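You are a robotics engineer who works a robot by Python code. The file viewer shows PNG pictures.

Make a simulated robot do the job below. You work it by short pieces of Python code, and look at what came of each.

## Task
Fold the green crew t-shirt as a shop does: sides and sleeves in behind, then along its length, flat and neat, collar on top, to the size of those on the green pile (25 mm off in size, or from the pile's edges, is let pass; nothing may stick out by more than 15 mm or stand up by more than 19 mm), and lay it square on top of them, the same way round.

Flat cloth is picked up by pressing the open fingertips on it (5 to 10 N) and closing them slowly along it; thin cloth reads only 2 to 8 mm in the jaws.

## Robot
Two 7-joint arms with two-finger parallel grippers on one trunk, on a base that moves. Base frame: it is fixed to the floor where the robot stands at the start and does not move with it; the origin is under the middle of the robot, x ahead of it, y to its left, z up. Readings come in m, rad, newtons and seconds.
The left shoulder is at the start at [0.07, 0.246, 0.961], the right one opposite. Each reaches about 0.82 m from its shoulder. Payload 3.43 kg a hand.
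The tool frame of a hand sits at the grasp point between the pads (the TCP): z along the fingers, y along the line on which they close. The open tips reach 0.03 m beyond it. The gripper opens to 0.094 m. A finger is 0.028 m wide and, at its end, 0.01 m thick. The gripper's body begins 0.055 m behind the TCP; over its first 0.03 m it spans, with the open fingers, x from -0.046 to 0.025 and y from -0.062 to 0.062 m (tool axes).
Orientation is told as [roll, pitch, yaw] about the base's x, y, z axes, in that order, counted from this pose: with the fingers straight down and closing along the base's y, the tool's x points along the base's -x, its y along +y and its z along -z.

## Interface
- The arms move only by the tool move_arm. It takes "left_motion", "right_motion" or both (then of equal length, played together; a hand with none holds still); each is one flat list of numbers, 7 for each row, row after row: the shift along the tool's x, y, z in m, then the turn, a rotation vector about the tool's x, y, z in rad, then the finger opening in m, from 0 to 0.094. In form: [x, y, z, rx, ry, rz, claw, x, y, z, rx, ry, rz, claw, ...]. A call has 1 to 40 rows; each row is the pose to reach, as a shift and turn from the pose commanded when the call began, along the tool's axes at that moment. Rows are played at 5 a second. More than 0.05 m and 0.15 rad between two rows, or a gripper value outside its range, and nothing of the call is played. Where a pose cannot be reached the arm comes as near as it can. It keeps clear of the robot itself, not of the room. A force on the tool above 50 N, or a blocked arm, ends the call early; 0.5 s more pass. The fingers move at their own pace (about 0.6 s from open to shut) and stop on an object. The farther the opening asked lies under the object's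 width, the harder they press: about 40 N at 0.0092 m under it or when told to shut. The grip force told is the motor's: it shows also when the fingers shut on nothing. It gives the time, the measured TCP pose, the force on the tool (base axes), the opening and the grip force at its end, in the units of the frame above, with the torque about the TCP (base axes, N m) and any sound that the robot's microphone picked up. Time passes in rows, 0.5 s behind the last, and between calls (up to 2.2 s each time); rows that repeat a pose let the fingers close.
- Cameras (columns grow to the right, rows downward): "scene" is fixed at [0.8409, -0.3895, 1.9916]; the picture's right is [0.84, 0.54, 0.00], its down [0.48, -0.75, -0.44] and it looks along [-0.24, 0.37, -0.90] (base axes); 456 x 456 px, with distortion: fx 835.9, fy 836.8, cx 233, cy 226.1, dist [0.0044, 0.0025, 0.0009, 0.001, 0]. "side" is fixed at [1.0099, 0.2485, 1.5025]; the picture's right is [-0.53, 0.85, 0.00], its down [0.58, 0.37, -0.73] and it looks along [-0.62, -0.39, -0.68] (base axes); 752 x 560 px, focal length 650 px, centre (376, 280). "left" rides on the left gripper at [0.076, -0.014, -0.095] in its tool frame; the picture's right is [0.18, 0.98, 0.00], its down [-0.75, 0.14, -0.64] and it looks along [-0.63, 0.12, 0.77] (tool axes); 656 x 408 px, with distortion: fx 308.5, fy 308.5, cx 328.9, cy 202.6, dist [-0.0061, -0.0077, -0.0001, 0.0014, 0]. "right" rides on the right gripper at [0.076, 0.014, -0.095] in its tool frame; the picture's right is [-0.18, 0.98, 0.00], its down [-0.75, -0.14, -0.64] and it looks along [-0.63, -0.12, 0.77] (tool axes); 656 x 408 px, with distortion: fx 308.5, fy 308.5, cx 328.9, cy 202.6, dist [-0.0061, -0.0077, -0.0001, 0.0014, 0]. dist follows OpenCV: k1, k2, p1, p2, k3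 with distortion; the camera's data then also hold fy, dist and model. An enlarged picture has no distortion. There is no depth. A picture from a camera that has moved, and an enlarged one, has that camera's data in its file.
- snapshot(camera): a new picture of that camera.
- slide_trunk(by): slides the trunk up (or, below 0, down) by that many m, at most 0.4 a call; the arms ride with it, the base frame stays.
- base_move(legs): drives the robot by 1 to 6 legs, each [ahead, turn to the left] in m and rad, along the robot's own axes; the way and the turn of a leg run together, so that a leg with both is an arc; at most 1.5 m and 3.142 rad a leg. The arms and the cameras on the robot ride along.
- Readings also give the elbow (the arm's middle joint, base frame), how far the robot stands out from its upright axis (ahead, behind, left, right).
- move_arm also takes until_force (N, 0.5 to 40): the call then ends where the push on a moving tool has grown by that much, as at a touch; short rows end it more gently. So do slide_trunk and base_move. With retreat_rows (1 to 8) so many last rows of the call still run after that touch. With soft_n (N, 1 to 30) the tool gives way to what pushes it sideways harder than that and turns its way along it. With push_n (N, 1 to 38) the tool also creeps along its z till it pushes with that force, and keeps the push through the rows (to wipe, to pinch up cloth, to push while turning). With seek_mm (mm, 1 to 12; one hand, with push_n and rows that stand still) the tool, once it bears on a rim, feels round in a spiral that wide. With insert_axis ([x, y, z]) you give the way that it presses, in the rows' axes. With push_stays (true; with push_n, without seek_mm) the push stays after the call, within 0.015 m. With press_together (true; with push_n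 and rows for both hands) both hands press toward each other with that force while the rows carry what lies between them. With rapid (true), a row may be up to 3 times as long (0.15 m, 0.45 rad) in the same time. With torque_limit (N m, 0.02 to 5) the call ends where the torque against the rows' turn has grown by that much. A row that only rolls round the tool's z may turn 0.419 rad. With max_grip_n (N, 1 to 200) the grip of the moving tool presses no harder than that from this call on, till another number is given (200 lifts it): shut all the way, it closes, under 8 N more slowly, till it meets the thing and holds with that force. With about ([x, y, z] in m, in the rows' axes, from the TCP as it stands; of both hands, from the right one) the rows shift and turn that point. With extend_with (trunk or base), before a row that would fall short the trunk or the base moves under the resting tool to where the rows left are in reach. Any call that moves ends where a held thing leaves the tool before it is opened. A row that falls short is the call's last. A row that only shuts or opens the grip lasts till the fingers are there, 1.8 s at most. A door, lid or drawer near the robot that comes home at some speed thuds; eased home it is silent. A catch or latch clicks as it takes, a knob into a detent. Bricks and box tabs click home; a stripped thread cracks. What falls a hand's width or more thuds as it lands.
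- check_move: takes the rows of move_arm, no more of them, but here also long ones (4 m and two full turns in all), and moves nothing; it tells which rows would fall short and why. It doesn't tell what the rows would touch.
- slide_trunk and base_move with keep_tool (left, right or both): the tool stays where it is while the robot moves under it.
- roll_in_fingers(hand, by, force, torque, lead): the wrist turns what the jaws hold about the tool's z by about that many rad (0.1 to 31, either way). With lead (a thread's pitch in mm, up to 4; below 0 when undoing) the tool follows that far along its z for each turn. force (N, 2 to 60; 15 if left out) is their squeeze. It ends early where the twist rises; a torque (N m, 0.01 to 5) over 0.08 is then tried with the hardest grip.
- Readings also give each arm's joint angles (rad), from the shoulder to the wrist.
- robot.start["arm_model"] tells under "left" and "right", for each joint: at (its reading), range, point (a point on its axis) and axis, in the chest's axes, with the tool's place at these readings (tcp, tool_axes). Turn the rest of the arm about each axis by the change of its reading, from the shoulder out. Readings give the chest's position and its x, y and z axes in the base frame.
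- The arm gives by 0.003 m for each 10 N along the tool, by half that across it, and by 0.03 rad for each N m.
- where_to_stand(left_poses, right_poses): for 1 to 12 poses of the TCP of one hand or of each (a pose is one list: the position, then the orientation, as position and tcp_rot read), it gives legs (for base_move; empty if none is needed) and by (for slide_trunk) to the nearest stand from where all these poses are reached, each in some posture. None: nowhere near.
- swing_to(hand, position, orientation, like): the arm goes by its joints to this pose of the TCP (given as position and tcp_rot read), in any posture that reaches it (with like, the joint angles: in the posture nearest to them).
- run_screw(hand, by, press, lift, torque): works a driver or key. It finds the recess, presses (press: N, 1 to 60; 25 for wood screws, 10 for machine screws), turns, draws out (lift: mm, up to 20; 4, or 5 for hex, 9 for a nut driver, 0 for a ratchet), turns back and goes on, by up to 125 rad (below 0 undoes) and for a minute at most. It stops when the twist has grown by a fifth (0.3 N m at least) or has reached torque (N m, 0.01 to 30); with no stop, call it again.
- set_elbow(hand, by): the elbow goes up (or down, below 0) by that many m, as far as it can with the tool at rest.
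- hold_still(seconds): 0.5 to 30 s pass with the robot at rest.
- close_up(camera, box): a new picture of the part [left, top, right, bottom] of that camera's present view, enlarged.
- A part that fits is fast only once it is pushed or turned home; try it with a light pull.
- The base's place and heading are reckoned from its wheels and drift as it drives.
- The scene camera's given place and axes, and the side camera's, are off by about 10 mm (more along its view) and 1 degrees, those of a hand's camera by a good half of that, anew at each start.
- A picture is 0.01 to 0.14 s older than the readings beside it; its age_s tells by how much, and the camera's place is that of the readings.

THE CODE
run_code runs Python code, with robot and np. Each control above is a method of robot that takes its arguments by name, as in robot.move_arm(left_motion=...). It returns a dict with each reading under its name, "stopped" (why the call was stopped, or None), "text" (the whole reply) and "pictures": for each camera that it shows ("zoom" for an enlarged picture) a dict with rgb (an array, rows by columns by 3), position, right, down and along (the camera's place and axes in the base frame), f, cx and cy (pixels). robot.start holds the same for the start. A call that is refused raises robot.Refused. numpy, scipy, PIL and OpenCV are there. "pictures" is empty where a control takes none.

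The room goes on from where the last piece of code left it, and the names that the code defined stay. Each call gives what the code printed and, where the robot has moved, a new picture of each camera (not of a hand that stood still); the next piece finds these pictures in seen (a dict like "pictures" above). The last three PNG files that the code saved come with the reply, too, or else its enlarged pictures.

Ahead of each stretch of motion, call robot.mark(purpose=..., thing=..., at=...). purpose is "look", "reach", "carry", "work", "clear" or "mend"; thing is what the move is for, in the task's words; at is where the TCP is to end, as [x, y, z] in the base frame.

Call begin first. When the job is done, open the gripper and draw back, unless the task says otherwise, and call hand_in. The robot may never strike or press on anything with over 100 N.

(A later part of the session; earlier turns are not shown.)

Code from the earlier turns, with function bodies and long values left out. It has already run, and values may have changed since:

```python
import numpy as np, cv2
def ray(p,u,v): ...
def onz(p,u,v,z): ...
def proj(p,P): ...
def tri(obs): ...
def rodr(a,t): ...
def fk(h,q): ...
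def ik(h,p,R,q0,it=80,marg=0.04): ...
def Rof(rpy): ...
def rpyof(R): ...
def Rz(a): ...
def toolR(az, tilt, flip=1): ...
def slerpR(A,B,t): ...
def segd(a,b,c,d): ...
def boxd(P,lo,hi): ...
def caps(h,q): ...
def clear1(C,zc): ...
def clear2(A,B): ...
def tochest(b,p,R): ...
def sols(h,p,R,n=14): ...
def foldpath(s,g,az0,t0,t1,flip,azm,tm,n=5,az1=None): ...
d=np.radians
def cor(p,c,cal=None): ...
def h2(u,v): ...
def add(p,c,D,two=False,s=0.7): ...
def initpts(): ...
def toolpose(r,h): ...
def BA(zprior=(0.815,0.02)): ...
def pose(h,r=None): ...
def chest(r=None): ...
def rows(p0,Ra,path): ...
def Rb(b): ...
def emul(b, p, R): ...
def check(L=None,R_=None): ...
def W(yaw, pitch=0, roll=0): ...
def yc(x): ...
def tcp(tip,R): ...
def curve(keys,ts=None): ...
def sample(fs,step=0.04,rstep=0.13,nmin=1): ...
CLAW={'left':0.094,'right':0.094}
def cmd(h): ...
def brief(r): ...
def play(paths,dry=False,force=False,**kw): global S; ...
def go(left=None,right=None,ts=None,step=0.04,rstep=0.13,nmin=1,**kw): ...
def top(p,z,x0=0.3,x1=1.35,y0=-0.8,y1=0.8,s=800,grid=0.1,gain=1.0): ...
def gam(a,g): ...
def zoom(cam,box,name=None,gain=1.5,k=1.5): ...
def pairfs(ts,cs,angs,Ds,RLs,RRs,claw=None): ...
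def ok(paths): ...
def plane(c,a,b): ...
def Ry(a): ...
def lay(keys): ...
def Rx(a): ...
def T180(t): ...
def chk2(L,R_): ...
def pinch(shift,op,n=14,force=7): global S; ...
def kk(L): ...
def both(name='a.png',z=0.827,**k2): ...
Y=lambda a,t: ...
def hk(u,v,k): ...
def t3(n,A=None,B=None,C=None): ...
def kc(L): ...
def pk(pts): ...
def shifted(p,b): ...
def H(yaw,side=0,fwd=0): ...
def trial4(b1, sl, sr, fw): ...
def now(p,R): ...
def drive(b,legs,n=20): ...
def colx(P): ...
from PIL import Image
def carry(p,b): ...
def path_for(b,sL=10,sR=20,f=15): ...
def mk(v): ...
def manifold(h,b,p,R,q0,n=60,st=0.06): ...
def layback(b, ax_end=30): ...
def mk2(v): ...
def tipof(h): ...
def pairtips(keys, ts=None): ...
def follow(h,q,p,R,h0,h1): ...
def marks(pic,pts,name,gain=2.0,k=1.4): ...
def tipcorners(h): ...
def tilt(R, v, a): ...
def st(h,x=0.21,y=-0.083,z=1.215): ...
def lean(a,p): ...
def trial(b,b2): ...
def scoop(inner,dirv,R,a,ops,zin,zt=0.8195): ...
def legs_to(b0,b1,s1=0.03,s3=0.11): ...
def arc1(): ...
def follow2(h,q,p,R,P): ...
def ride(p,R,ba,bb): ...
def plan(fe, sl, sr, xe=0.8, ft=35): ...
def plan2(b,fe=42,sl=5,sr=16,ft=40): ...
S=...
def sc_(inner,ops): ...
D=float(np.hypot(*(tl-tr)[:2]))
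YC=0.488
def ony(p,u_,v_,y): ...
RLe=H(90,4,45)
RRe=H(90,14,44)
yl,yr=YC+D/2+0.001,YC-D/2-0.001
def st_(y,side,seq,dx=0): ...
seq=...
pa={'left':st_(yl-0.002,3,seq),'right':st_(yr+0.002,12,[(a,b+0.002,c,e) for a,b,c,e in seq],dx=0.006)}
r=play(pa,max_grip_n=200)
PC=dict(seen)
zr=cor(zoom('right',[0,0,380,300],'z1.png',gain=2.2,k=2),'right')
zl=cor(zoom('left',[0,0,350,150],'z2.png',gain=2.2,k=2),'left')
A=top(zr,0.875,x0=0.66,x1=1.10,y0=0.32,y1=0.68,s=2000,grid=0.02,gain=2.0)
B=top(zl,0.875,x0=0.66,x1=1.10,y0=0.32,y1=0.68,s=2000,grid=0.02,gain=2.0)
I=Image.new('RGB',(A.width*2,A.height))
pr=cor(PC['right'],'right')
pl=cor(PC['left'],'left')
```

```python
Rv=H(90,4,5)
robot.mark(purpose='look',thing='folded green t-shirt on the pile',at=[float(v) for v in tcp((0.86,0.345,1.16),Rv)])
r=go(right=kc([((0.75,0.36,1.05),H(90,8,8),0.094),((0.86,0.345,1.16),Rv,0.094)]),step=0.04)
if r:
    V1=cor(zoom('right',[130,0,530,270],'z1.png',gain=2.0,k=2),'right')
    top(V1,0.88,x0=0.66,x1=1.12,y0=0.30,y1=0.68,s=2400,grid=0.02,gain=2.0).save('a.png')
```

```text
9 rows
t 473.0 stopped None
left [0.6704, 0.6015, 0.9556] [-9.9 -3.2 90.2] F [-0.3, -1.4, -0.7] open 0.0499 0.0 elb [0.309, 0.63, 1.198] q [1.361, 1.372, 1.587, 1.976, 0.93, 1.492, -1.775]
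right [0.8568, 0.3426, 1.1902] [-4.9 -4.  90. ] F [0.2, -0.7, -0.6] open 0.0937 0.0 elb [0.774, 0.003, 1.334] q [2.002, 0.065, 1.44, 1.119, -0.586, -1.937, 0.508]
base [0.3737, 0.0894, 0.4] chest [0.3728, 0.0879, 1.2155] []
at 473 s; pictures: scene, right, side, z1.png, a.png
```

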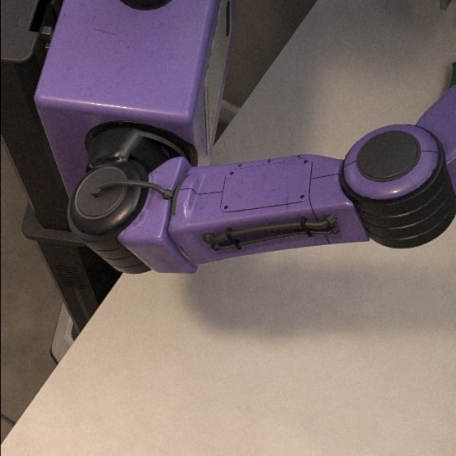

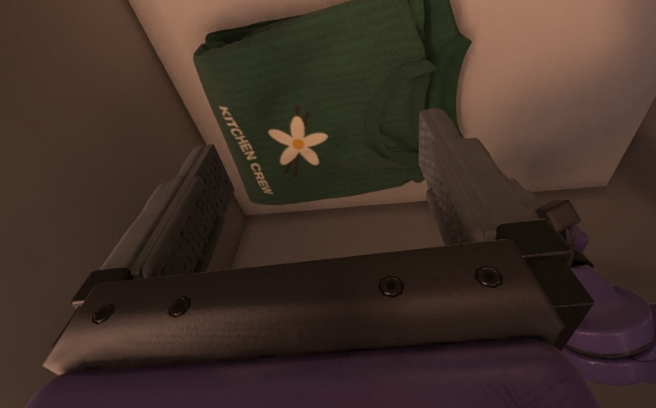

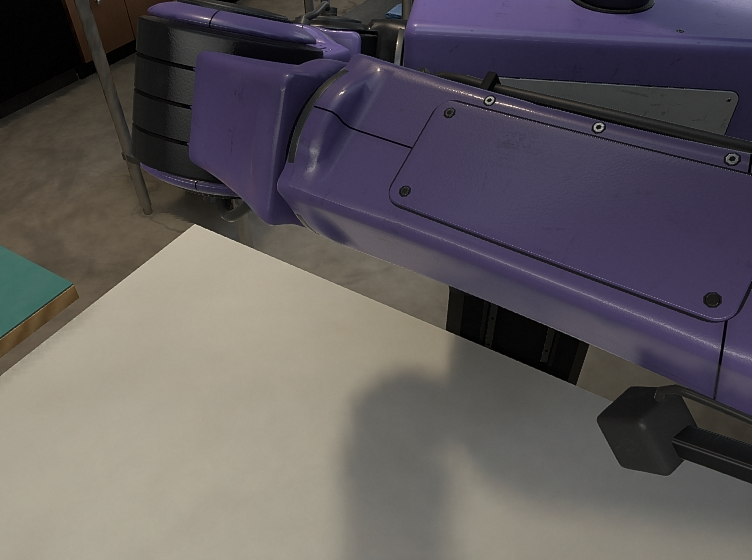

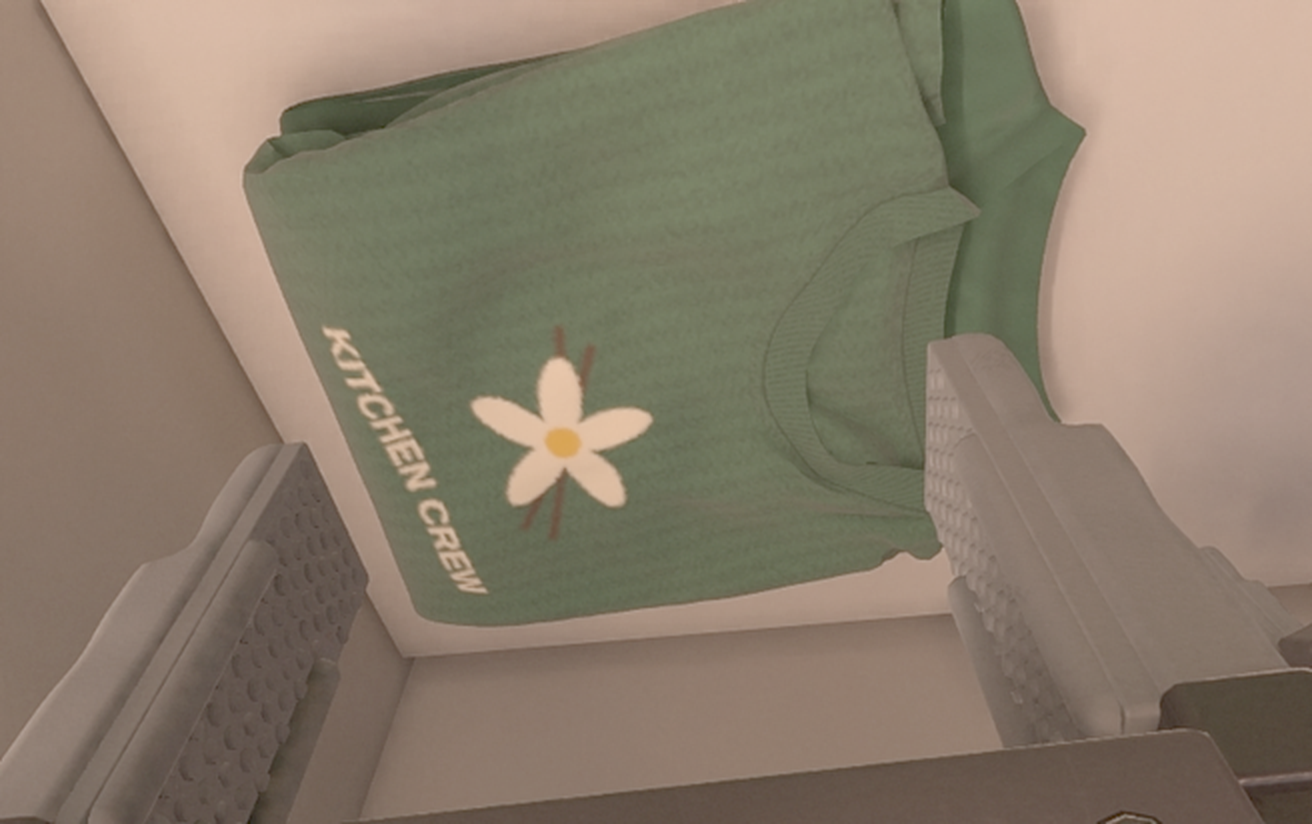

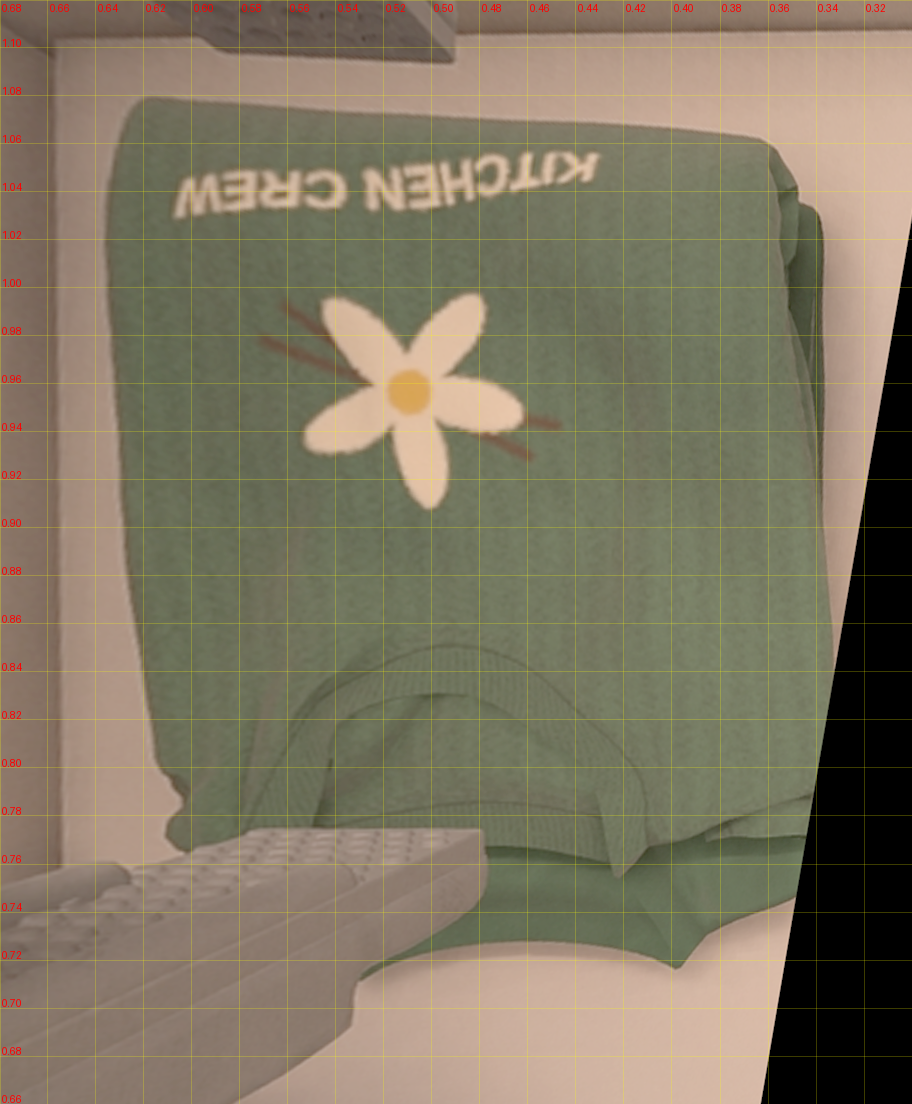

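```python
T=lambda a,b:(lambda r:(np.round(r[0],3).tolist(),r[1]))(tri([(zr,*hk(*a,2)),(V1,*hk(*b,2))]))
for nm,a,b in[('flower',(350,645),(563,442)),('petal near',(457,622),(652,418)),('petal left',(460,694),(624,503)),('petal far',(226,601),(472,401)),('petal right',(277,577),(557,357)),('stick',(266,547),(558,327)),('stick2',(405,711),(554,538)),('W',(362,746),(486,590)),('H',(140,628),(385,440)),('pile tip R',(897,335),(1085,131)),('flap corner',(630,365),(940,122))]:
    print(nm,T(a,b))
def hmap(pa_,pb_,x0,x1,y0,y1,zs,s=1000,win=21):
    g=lambda p,z:cv2.cvtColor(np.array(top(p,z,x0=x0,x1=x1,y0=y0,y1=y1,s=s,grid=0)),cv2.COLOR_RGB2GRAY).astype(np.float32)
    best=None
    C=[]
    for z in zs:
        a,b=g(pa_,z),g(pb_,z);m=(a>3)&(b>3)
        a=cv2.GaussianBlur(a,(0,0),1.2)-cv2.GaussianBlur(a,(0,0),7);b=cv2.GaussianBlur(b,(0,0),1.2)-cv2.GaussianBlur(b,(0,0),7)
        f=lambda q:cv2.GaussianBlur(q,(0,0),win/2.5)
        C.append(np.where(m,f(a*b)/np.sqrt(f(a*a)*f(b*b)+1e-6),-1))
    C=np.array(C);return np.array(zs)[C.argmax(0)],C.max(0)
```

```text
flower ([0.952, 0.502, 0.892], [0.0005, 0.0005])
petal near ([0.907, 0.503, 0.879], [0.0013, 0.0013])
petal left ([0.93, 0.544, 0.892], [0.0006, 0.0006])
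petal far ([0.993, 0.475, 0.888], [0.0004, 0.0004])
petal right ([0.944, 0.456, 0.891], [0.0001, 0.0001])
stick ([0.941, 0.444, 0.886], [0.0004, 0.0004])
stick2 ([0.973, 0.561, 0.893], [0.0001, 0.0001])
W ([1.02, 0.589, 0.899], [0.0004, 0.0004])
H ([1.041, 0.484, 0.897], [0.0012, 0.0012])
pile tip R ([0.704, 0.413, 0.838], [0.0006, 0.0006])
flap corner ([0.769, 0.39, 0.871], [0.0015, 0.0015])
at 473 s; pictures: none, as the robot has not moved
```

```python
RLa=H(90,2,5);RRa=H(90,6,5)
robot.mark(purpose='reach',thing='shoulders of the green t-shirt on the pile',at=[float(v) for v in tcp((0.765,0.592,0.925),RLa)])
r=go(right=kc([((0.80,0.37,1.02),RRa,0.07),((0.775,0.385,0.925),RRa,0.055)]),left=kc([((0.72,0.597,0.93),RLa,0.052),((0.765,0.592,0.925),RLa,0.055)]),step=0.038)
if r:
    zr2=cor(zoom('right',[190,0,450,190],'z1.png',gain=2.2,k=2),'right');zl2=cor(zoom('left',[190,0,450,190],'z2.png',gain=2.2,k=2),'left')
```

```text
8 rows
t 475.4 stopped None
left [0.7625, 0.5907, 0.9552] [-5.  -1.9 90. ] F [0.1, -0.8, 0.1] open 0.056 0.0 elb [0.415, 0.621, 1.187] q [1.415, 1.004, 1.578, 1.602, 0.941, 1.641, -1.855]
right [0.7717, 0.3813, 0.9556] [-5.2 -6.  89.9] F [0.4, -0.2, -1.7] open 0.0545 0.1 elb [0.782, 0.039, 1.234] q [1.667, -0.044, 1.255, 1.342, -1.108, -1.419, 0.627]
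base [0.3737, 0.0894, 0.4] chest [0.3728, 0.0879, 1.215] []
at 475 s; pictures: scene, right, left, side, z1.png, z2.png
```

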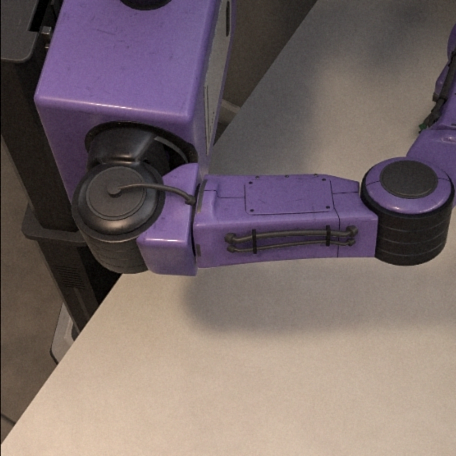

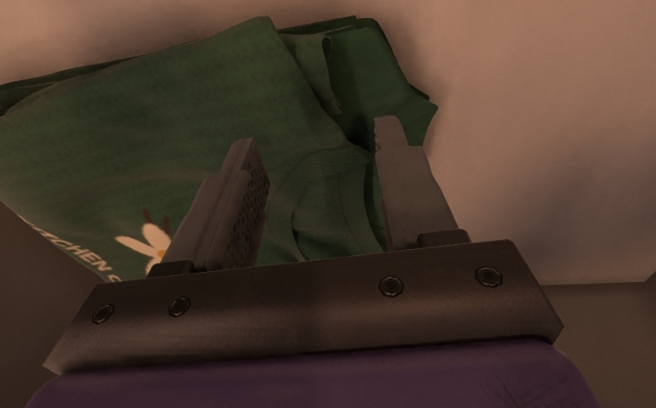

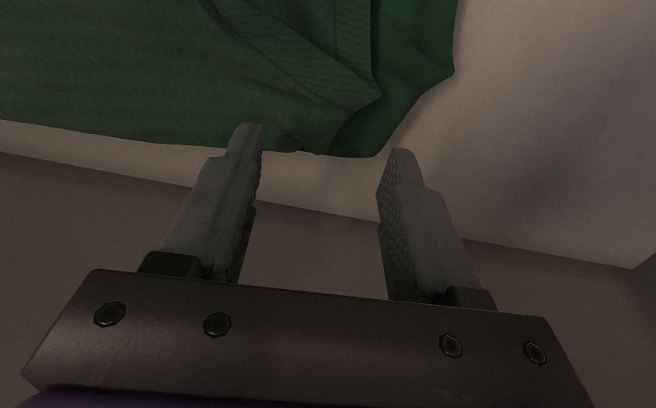

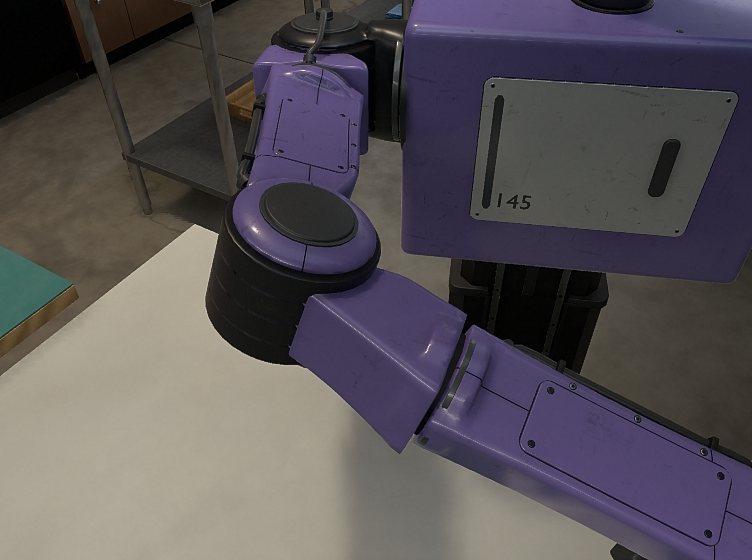

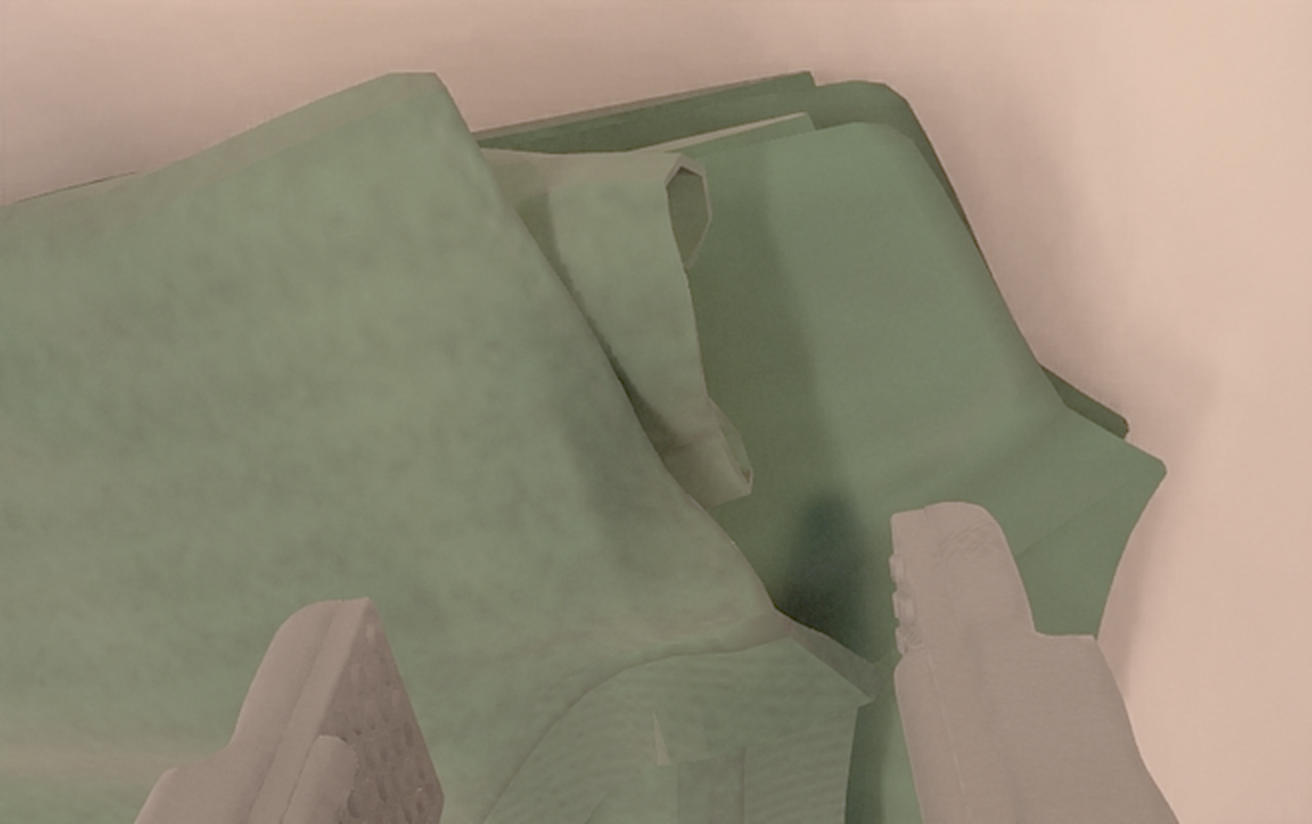

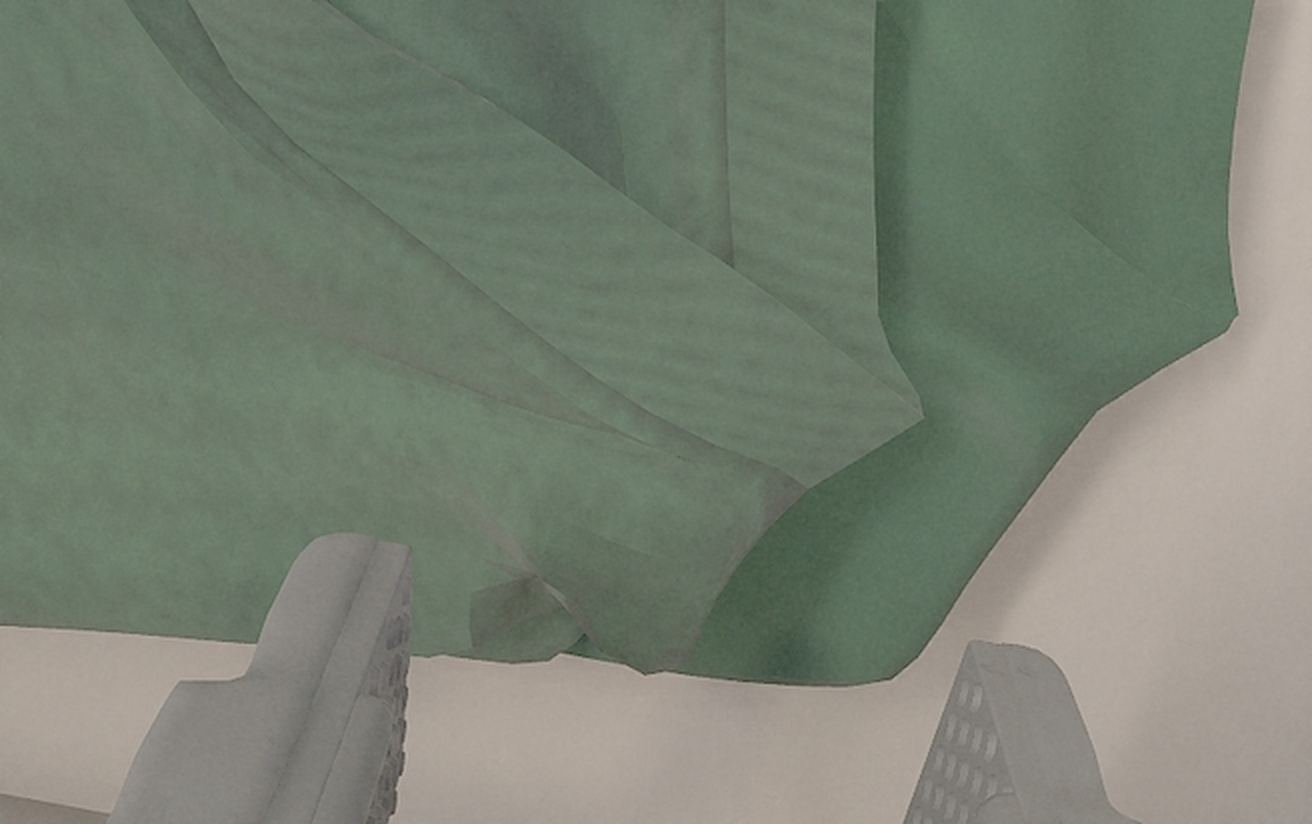

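```python
def TT(p1,a,p2,b):
    r=tri([(p1,*hk(*a,2)),(p2,*hk(*b,2))]);return np.round(r[0],4).tolist(),r[1]
print('R shoulder corner',TT(zr,(388,167),zr2,(436,73)))
print('R hem tube top',TT(zr,(517,212),zr2,(666,180)))
print('R hem tube low',TT(zr,(572,245),zr2,(710,215)))
print('R flap corner',TT(zr,(612,370),zr2,(748,493)))
print('R neck base',TT(V1,(945,187),zr2,(778,612)),'tip',TT(V1,(980,212),zr2,(874,700)))
print('pile corner',TT(zr,(643,157),zr2,(808,114)),'pile tip',TT(zr,(897,335),zr2,(1166,467)))
print('L tip',TT(zl,(915,185),zl2,(924,417)))
print('L base',TT(zl,(800,243),zl2,(808,488)))
print('L dent',TT(zl,(545,303),zl2,(535,575)),TT(zl,(530,330),zl2,(472,595)))
print('L corner',TT(zl,(695,412),zl2,(648,674)))
print('L edge',[np.round(onz(zl2,*hk(*p,2),0.878),3).tolist() for p in[(745,555),(700,630),(685,668)]])
print('R edge',[np.round(onz(zr2,*hk(*p,2),0.882),3).tolist() for p in[(520,225),(600,345),(680,485),(740,555)]])
print('L pile',TT(zl,(1238,118),zl2,(1238,316)),TT(zl,(1130,207),zl2,(1098,409)),TT(zl,(998,457),zl2,(905,672)))
```

```text
R shoulder corner ([0.7943, 0.3302, 0.875], [0.0, 0.0])
R hem tube top ([0.7705, 0.3449, 0.8749], [0.0009, 0.0009])
R hem tube low ([0.7662, 0.3542, 0.8696], [0.0018, 0.0018])
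R flap corner ([0.7664, 0.3846, 0.8811], [0.0003, 0.0003])
R neck base ([0.7668, 0.4152, 0.8665], [0.0003, 0.0003]) tip ([0.7535, 0.4233, 0.8799], [0.0009, 0.0009])
pile corner ([0.7546, 0.3508, 0.8419], [0.0002, 0.0002]) pile tip ([0.7035, 0.4128, 0.8398], [0.0007, 0.0007])
L tip ([0.7395, 0.5727, 0.8669], [0.0004, 0.0004])
L base ([0.7532, 0.581, 0.8778], [0.0003, 0.0003])
L dent ([0.7856, 0.5923, 0.8941], [0.0004, 0.0004]) ([0.7947, 0.6008, 0.8877], [0.0005, 0.0005])
L corner ([0.7696, 0.6085, 0.8865], [0.0004, 0.0004])
L edge [[0.76, 0.593, 0.878], [0.764, 0.606, 0.878], [0.765, 0.612, 0.878]]
R edge [[0.787, 0.346, 0.882], [0.781, 0.361, 0.882], [0.775, 0.382, 0.882], [0.769, 0.394, 0.882]]
L pile ([0.6959, 0.5595, 0.8401], [0.0002, 0.0002]) ([0.7113, 0.5753, 0.8437], [0.0001, 0.0001]) ([0.7291, 0.6196, 0.8558], [0.0005, 0.0005])
at 475 s; pictures: none, as the robot has not moved
```

```python
RLg=H(90,-2,20);RRg=H(90,12,20)
def sc2(inner,R,ops,zt,zin):
    out=scoop(inner,(1,0,0),R,20,[max(o,0.006) for o in ops],zin,zt=zt)
    return [(p,R,float(o)) for (p,R,_),o in zip(out,ops)]
pL=sc2((0.765,0.576),RLg,[0.044,0.036,0.028,0.02,0.012,0,0],0.8595,0.866)
pR=sc2((0.790,0.414),RRg,[0.052,0.042,0.032,0.022,0.012,0,0],0.8615,0.868)
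fs={'left':curve([(*cmd('left'),CLAW['left']),(pL[0][0]+[0,0,0.02],RLg,0.044),pL[0]],[0,0.7,1]),'right':curve([(*cmd('right'),CLAW['right']),(pR[0][0]+[0,0,0.02],RRg,0.052),pR[0]],[0,0.7,1])}
pa=sample(fs,0.014,0.08)
end={'left':[(pL[-1][0]+[-0.02,0.005,0.04],RLg,0),(pL[-1][0]+[-0.045,0.008,0],RLg,0)],'right':[(pR[-1][0]+[-0.025,0.006,0.04],RRg,0),(pR[-1][0]+[-0.055,0.012,0],RRg,0)]}
o_=ok({h:pa[h]+{'left':pL,'right':pR}[h]+end[h] for h in pa});print(o_)
if o_[0]:
    robot.mark(purpose='reach',thing='collar corners of the green t-shirt on the pile',at=[float(v) for v in pL[0][0]])
    r=play(pa)
    zoom('right',[190,30,450,220],'z1.png',gain=2.2,k=1.5);zoom('left',[190,30,450,220],'z2.png',gain=2.2,k=1.5)
```

```text
(True, 'every row is in reach')
7 rows
t 477.3 stopped None
left [0.7344, 0.5769, 0.8995] [-19.9   2.1  90. ] F [0.6, -0.9, -0.2] open 0.0438 0.1 elb [0.35, 0.629, 1.169] q [1.192, 1.21, 1.627, 1.82, 1.0, 1.138, -1.621]
right [0.7545, 0.4079, 0.9016] [-19.8 -11.8  89.9] F [0.5, -0.1, 0.1] open 0.0513 0.0 elb [0.756, 0.077, 1.224] q [1.653, -0.209, 1.077, 1.346, -1.468, -1.244, 0.916]
base [0.3737, 0.0895, 0.4] chest [0.3725, 0.0879, 1.2151] []
at 478 s; pictures: scene, right, left, side, z1.png, z2.png
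```

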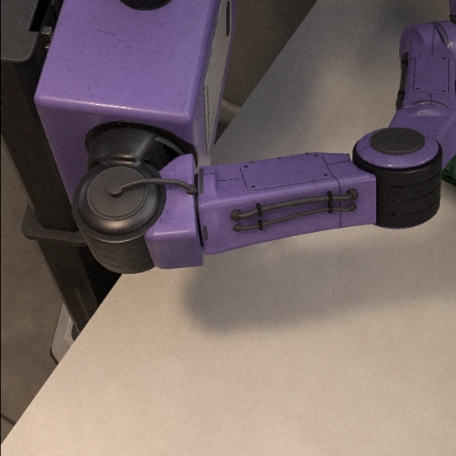

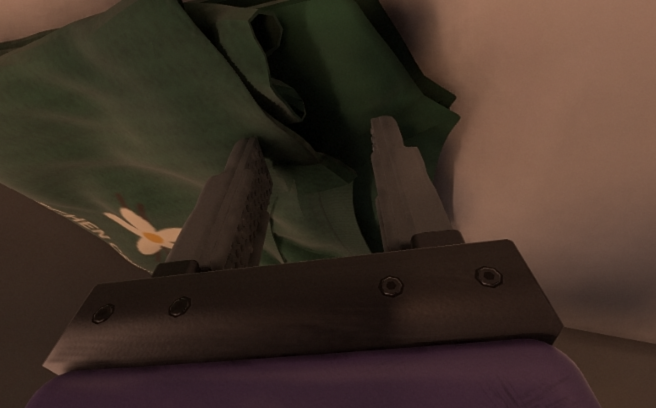

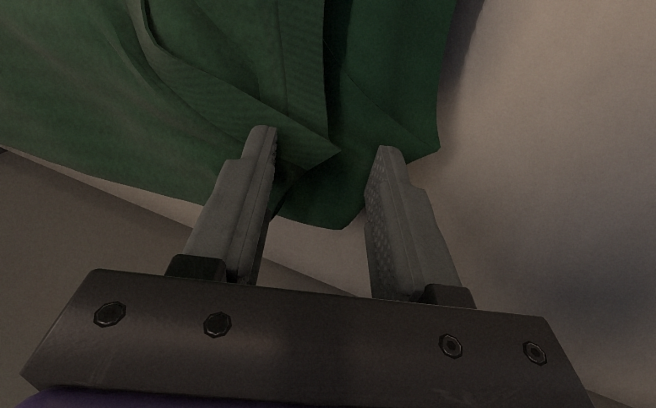

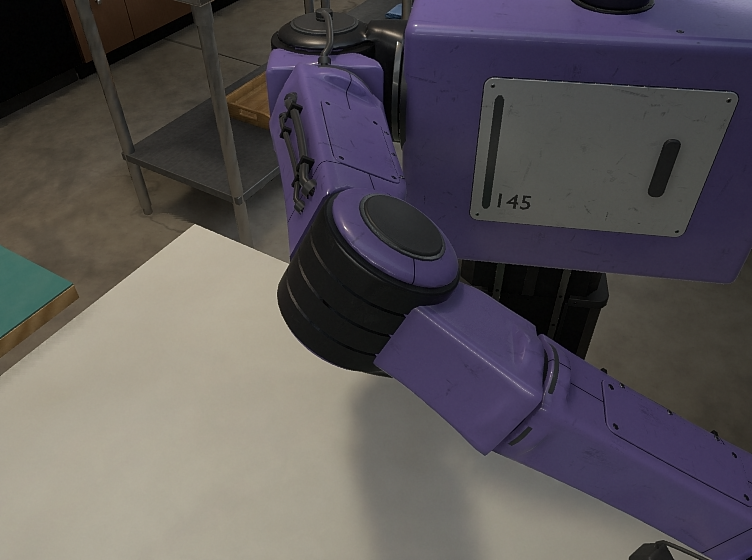

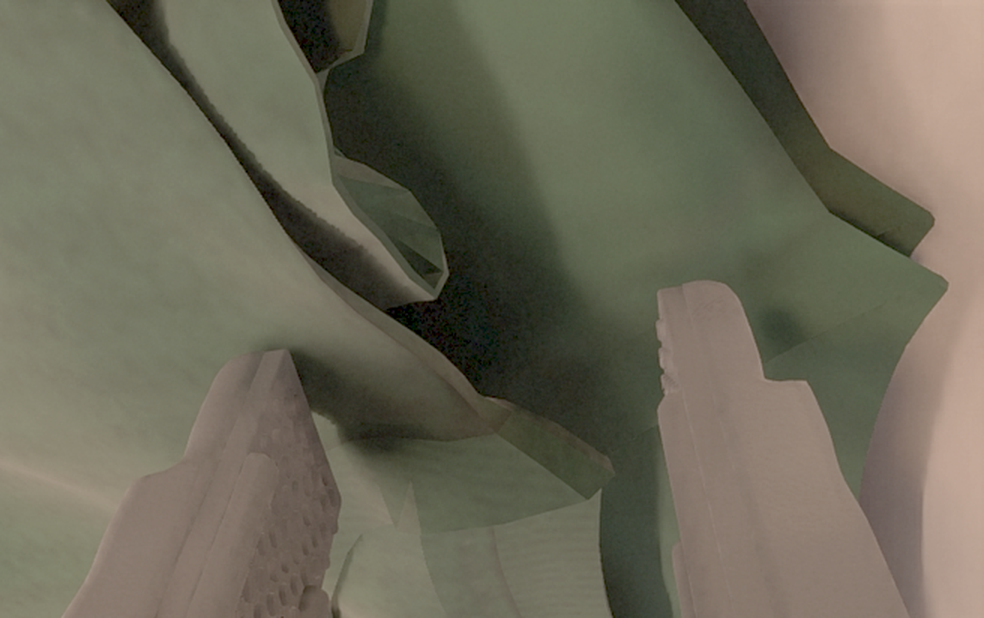

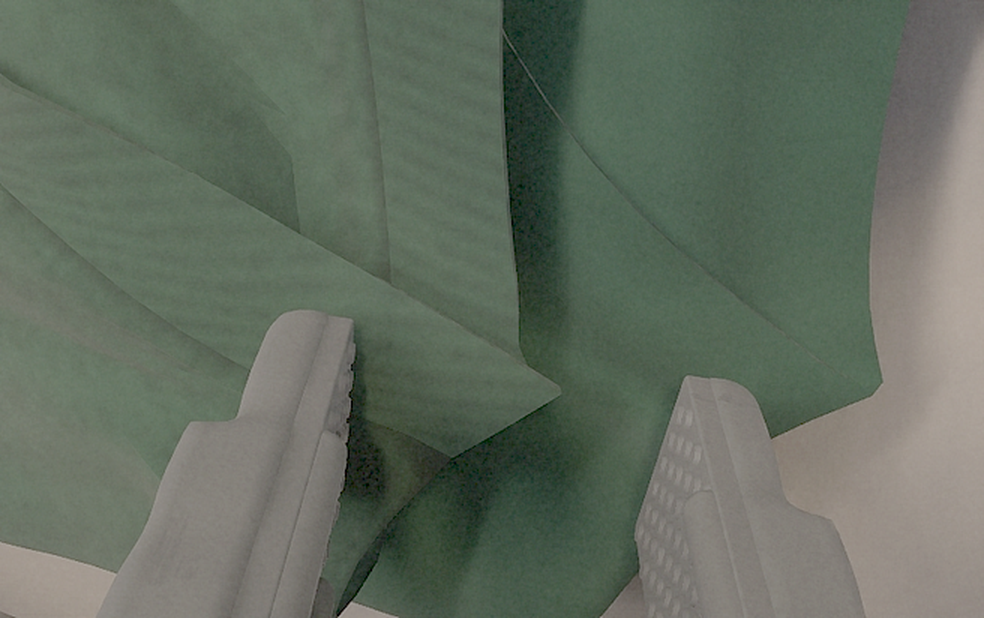

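```python
robot.mark(purpose='work',thing='collar of the green t-shirt on the pile',at=[0.74,0.578,0.93])
r=play({'left':pL[1:],'right':pR[1:]},max_grip_n=25)
print(S['left_opening'] if 'left_opening' in S else '')
if r and not r['stopped']:
    tl,tr=tipof('left')[0],tipof('right')[0];print(tl,tr)
    r=go(left=kk([(tl+[-0.003,0.001,0.02],RLg),(tl+[-0.012,0.003,0.045],RLg)]),right=kk([(tr+[-0.004,0.001,0.02],RRg),(tr+[-0.016,0.004,0.045],RRg)]),step=0.012)
    zr3=cor(zoom('right',[0,0,480,300],'z1.png',gain=2.2,k=2),'right');zl3=cor(zoom('left',[0,0,480,300],'z2.png',gain=2.2,k=2),'left')
```

```text
6 rows
t 480.0 stopped None
left [0.753, 0.5765, 0.8959] [-20.3   2.1  89.9] F [2.4, -1.2, 3.9] open 0.002 26.2 elb [0.365, 0.626, 1.16] q [1.154, 1.147, 1.674, 1.752, 0.988, 1.145, -1.637]
right [0.7764, 0.4069, 0.8956] [-20.  -11.9  89.9] F [0.8, -0.4, 0.5] open 0.0023 39.3 elb [0.76, 0.072, 1.216] q [1.621, -0.188, 1.075, 1.297, -1.489, -1.225, 0.857]
base [0.3737, 0.0895, 0.4] chest [0.3726, 0.0874, 1.2163] []
0.002
[0.76218092 0.576      0.86497394] [0.78718092 0.414      0.86697394]
6 rows
t 481.7 stopped None
left [0.7405, 0.5795, 0.9387] [-19.9   2.1  89.9] F [0.3, -0.9, -1.4] open 0.002 26.4 elb [0.348, 0.63, 1.177] q [1.234, 1.222, 1.684, 1.841, 1.012, 1.246, -1.672]
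right [0.7604, 0.4114, 0.9397] [-20.1 -11.9  89.9] F [1.1, -0.8, -0.7] open 0.0023 24.8 elb [0.759, 0.071, 1.243] q [1.712, -0.183, 1.136, 1.368, -1.405, -1.306, 0.897]
base [0.3737, 0.0895, 0.4] chest [0.3728, 0.0879, 1.2158] []
at 482 s; pictures: scene, right, left, side, z1.png, z2.png
```

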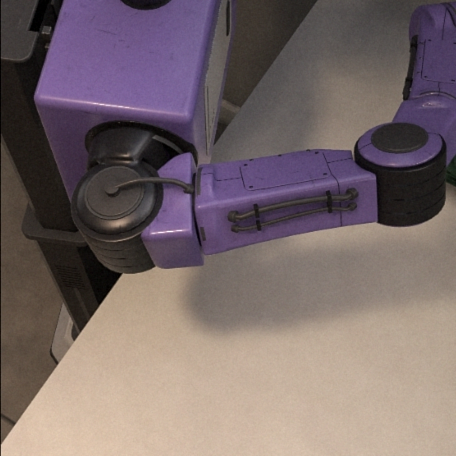

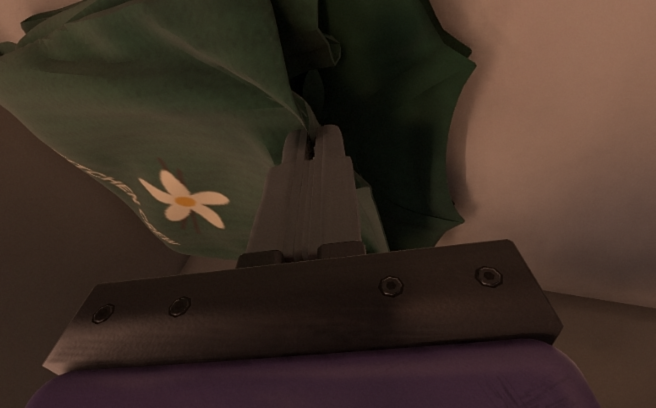

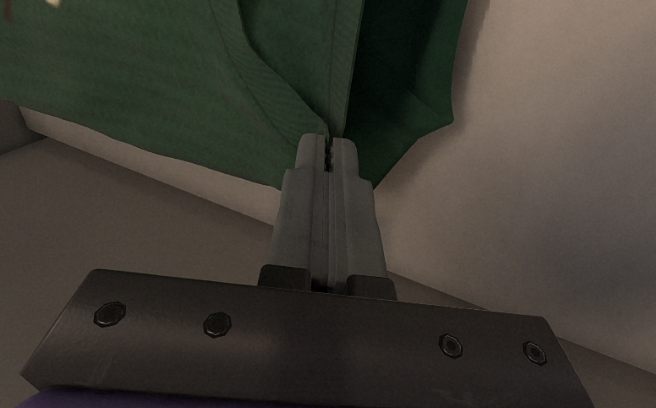

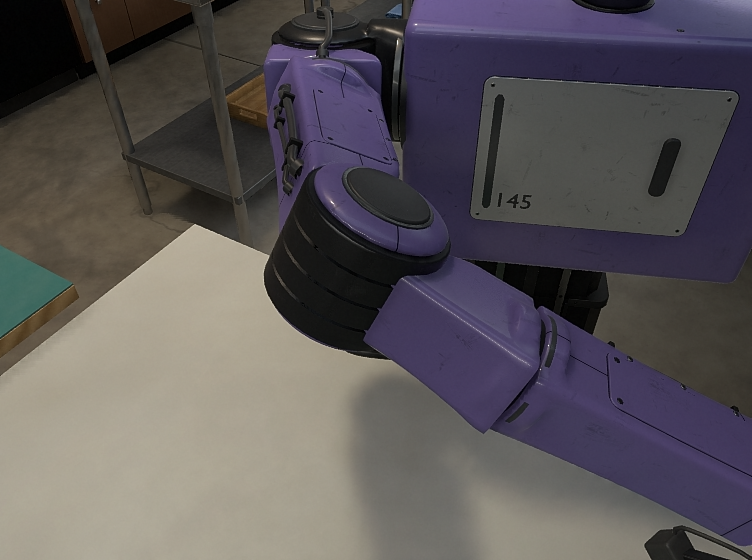

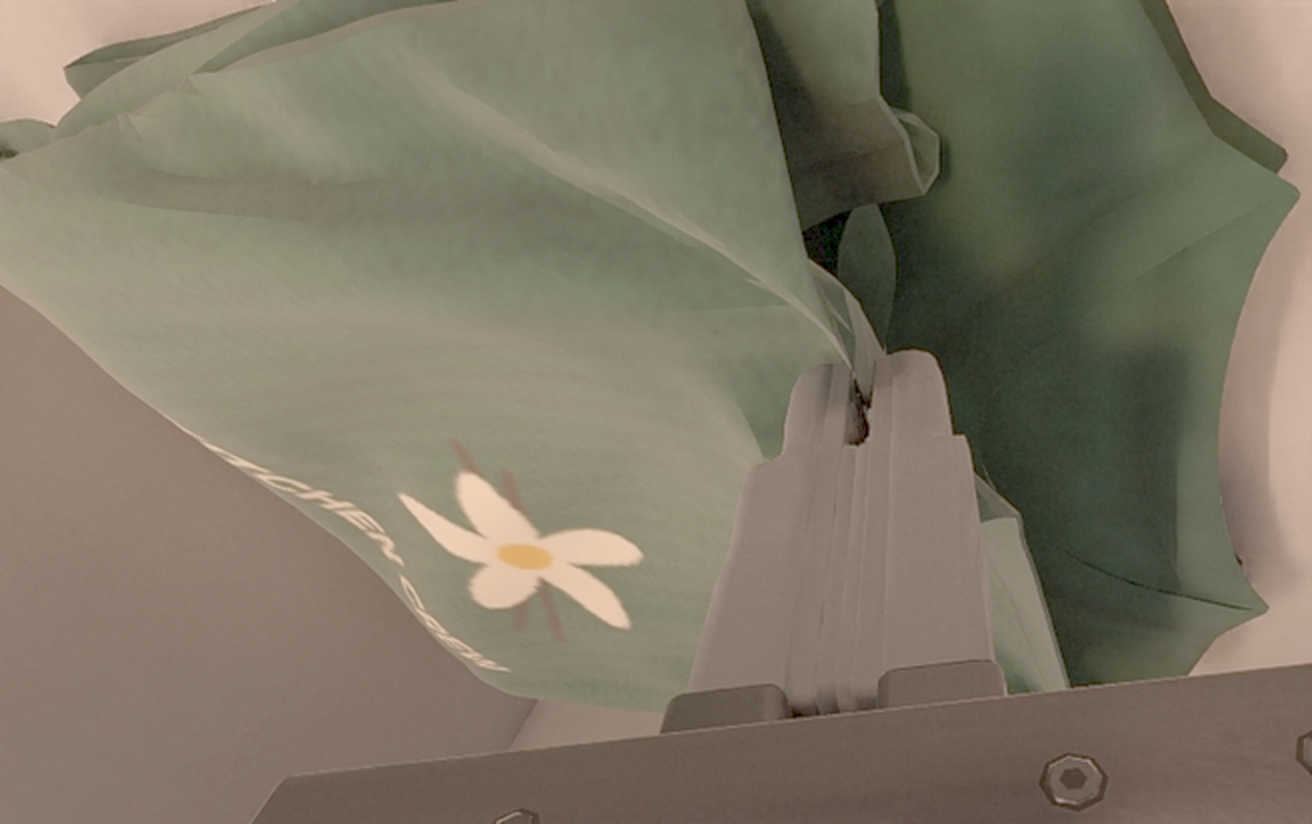

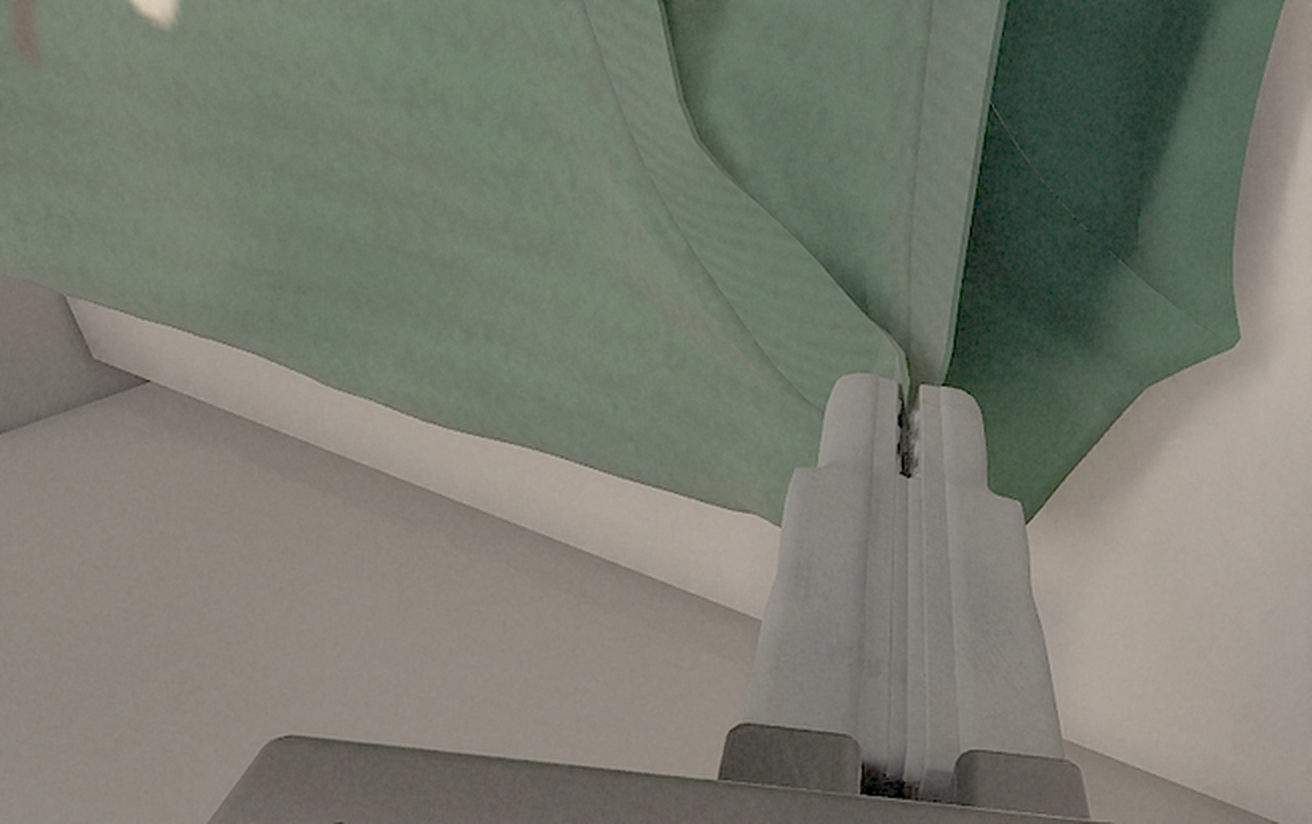

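```python
print('flap corner',onz(zr3,*hk(923,195,2),0.881),'was .7664 .3846')
print('flower',onz(zr3,*hk(524,556,2),0.892),'was .952 .502')
print('pile tip',onz(zr3,*hk(1298,193,2),0.8398),'was .7035 .4128')
print('W',onz(zr3,*hk(510,671,2),0.899),'was 1.02 .589')
```

```text
flap corner [0.76515574 0.38561426 0.881     ] was .7664 .3846
flower [0.94308399 0.50133894 0.892     ] was .952 .502
pile tip [0.70454647 0.41378843 0.8398    ] was .7035 .4128
W [1.01960018 0.59214328 0.899     ] was 1.02 .589
at 482 s; pictures: none, as the robot has not moved
```

```python
robot.mark(purpose='work',thing='collar of the green t-shirt on the pile',at=[float(v) for v in tcp((0.724,0.583,0.90),RLg)])
r=go(left=kk([((0.735,0.581,0.915),RLg),((0.724,0.583,0.90),RLg)]),right=kk([((0.752,0.422,0.917),RRg),((0.739,0.425,0.902),RRg)]),step=0.007)
zr3=cor(zoom('right',[0,0,480,300],'z1.png',gain=2.2,k=2),'right');zl3=cor(zoom('left',[0,0,480,300],'z2.png',gain=2.2,k=2),'left')
```

```text
7 rows
t 484.3 stopped None
left [0.7142, 0.5837, 0.9288] [-19.9   2.1  89.9] F [0.4, -0.7, 0.3] open 0.002 26.6 elb [0.324, 0.63, 1.181] q [1.213, 1.307, 1.665, 1.909, 1.025, 1.196, -1.667]
right [0.7283, 0.4188, 0.9304] [-20.1 -12.   89.9] F [1.1, -0.5, -1.2] open 0.0023 25.0 elb [0.747, 0.086, 1.239] q [1.707, -0.25, 1.127, 1.372, -1.407, -1.318, 0.974]
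base [0.3737, 0.0895, 0.4] chest [0.3728, 0.0879, 1.2147] []
at 485 s; pictures: scene, right, left, side, z1.png, z2.png
```

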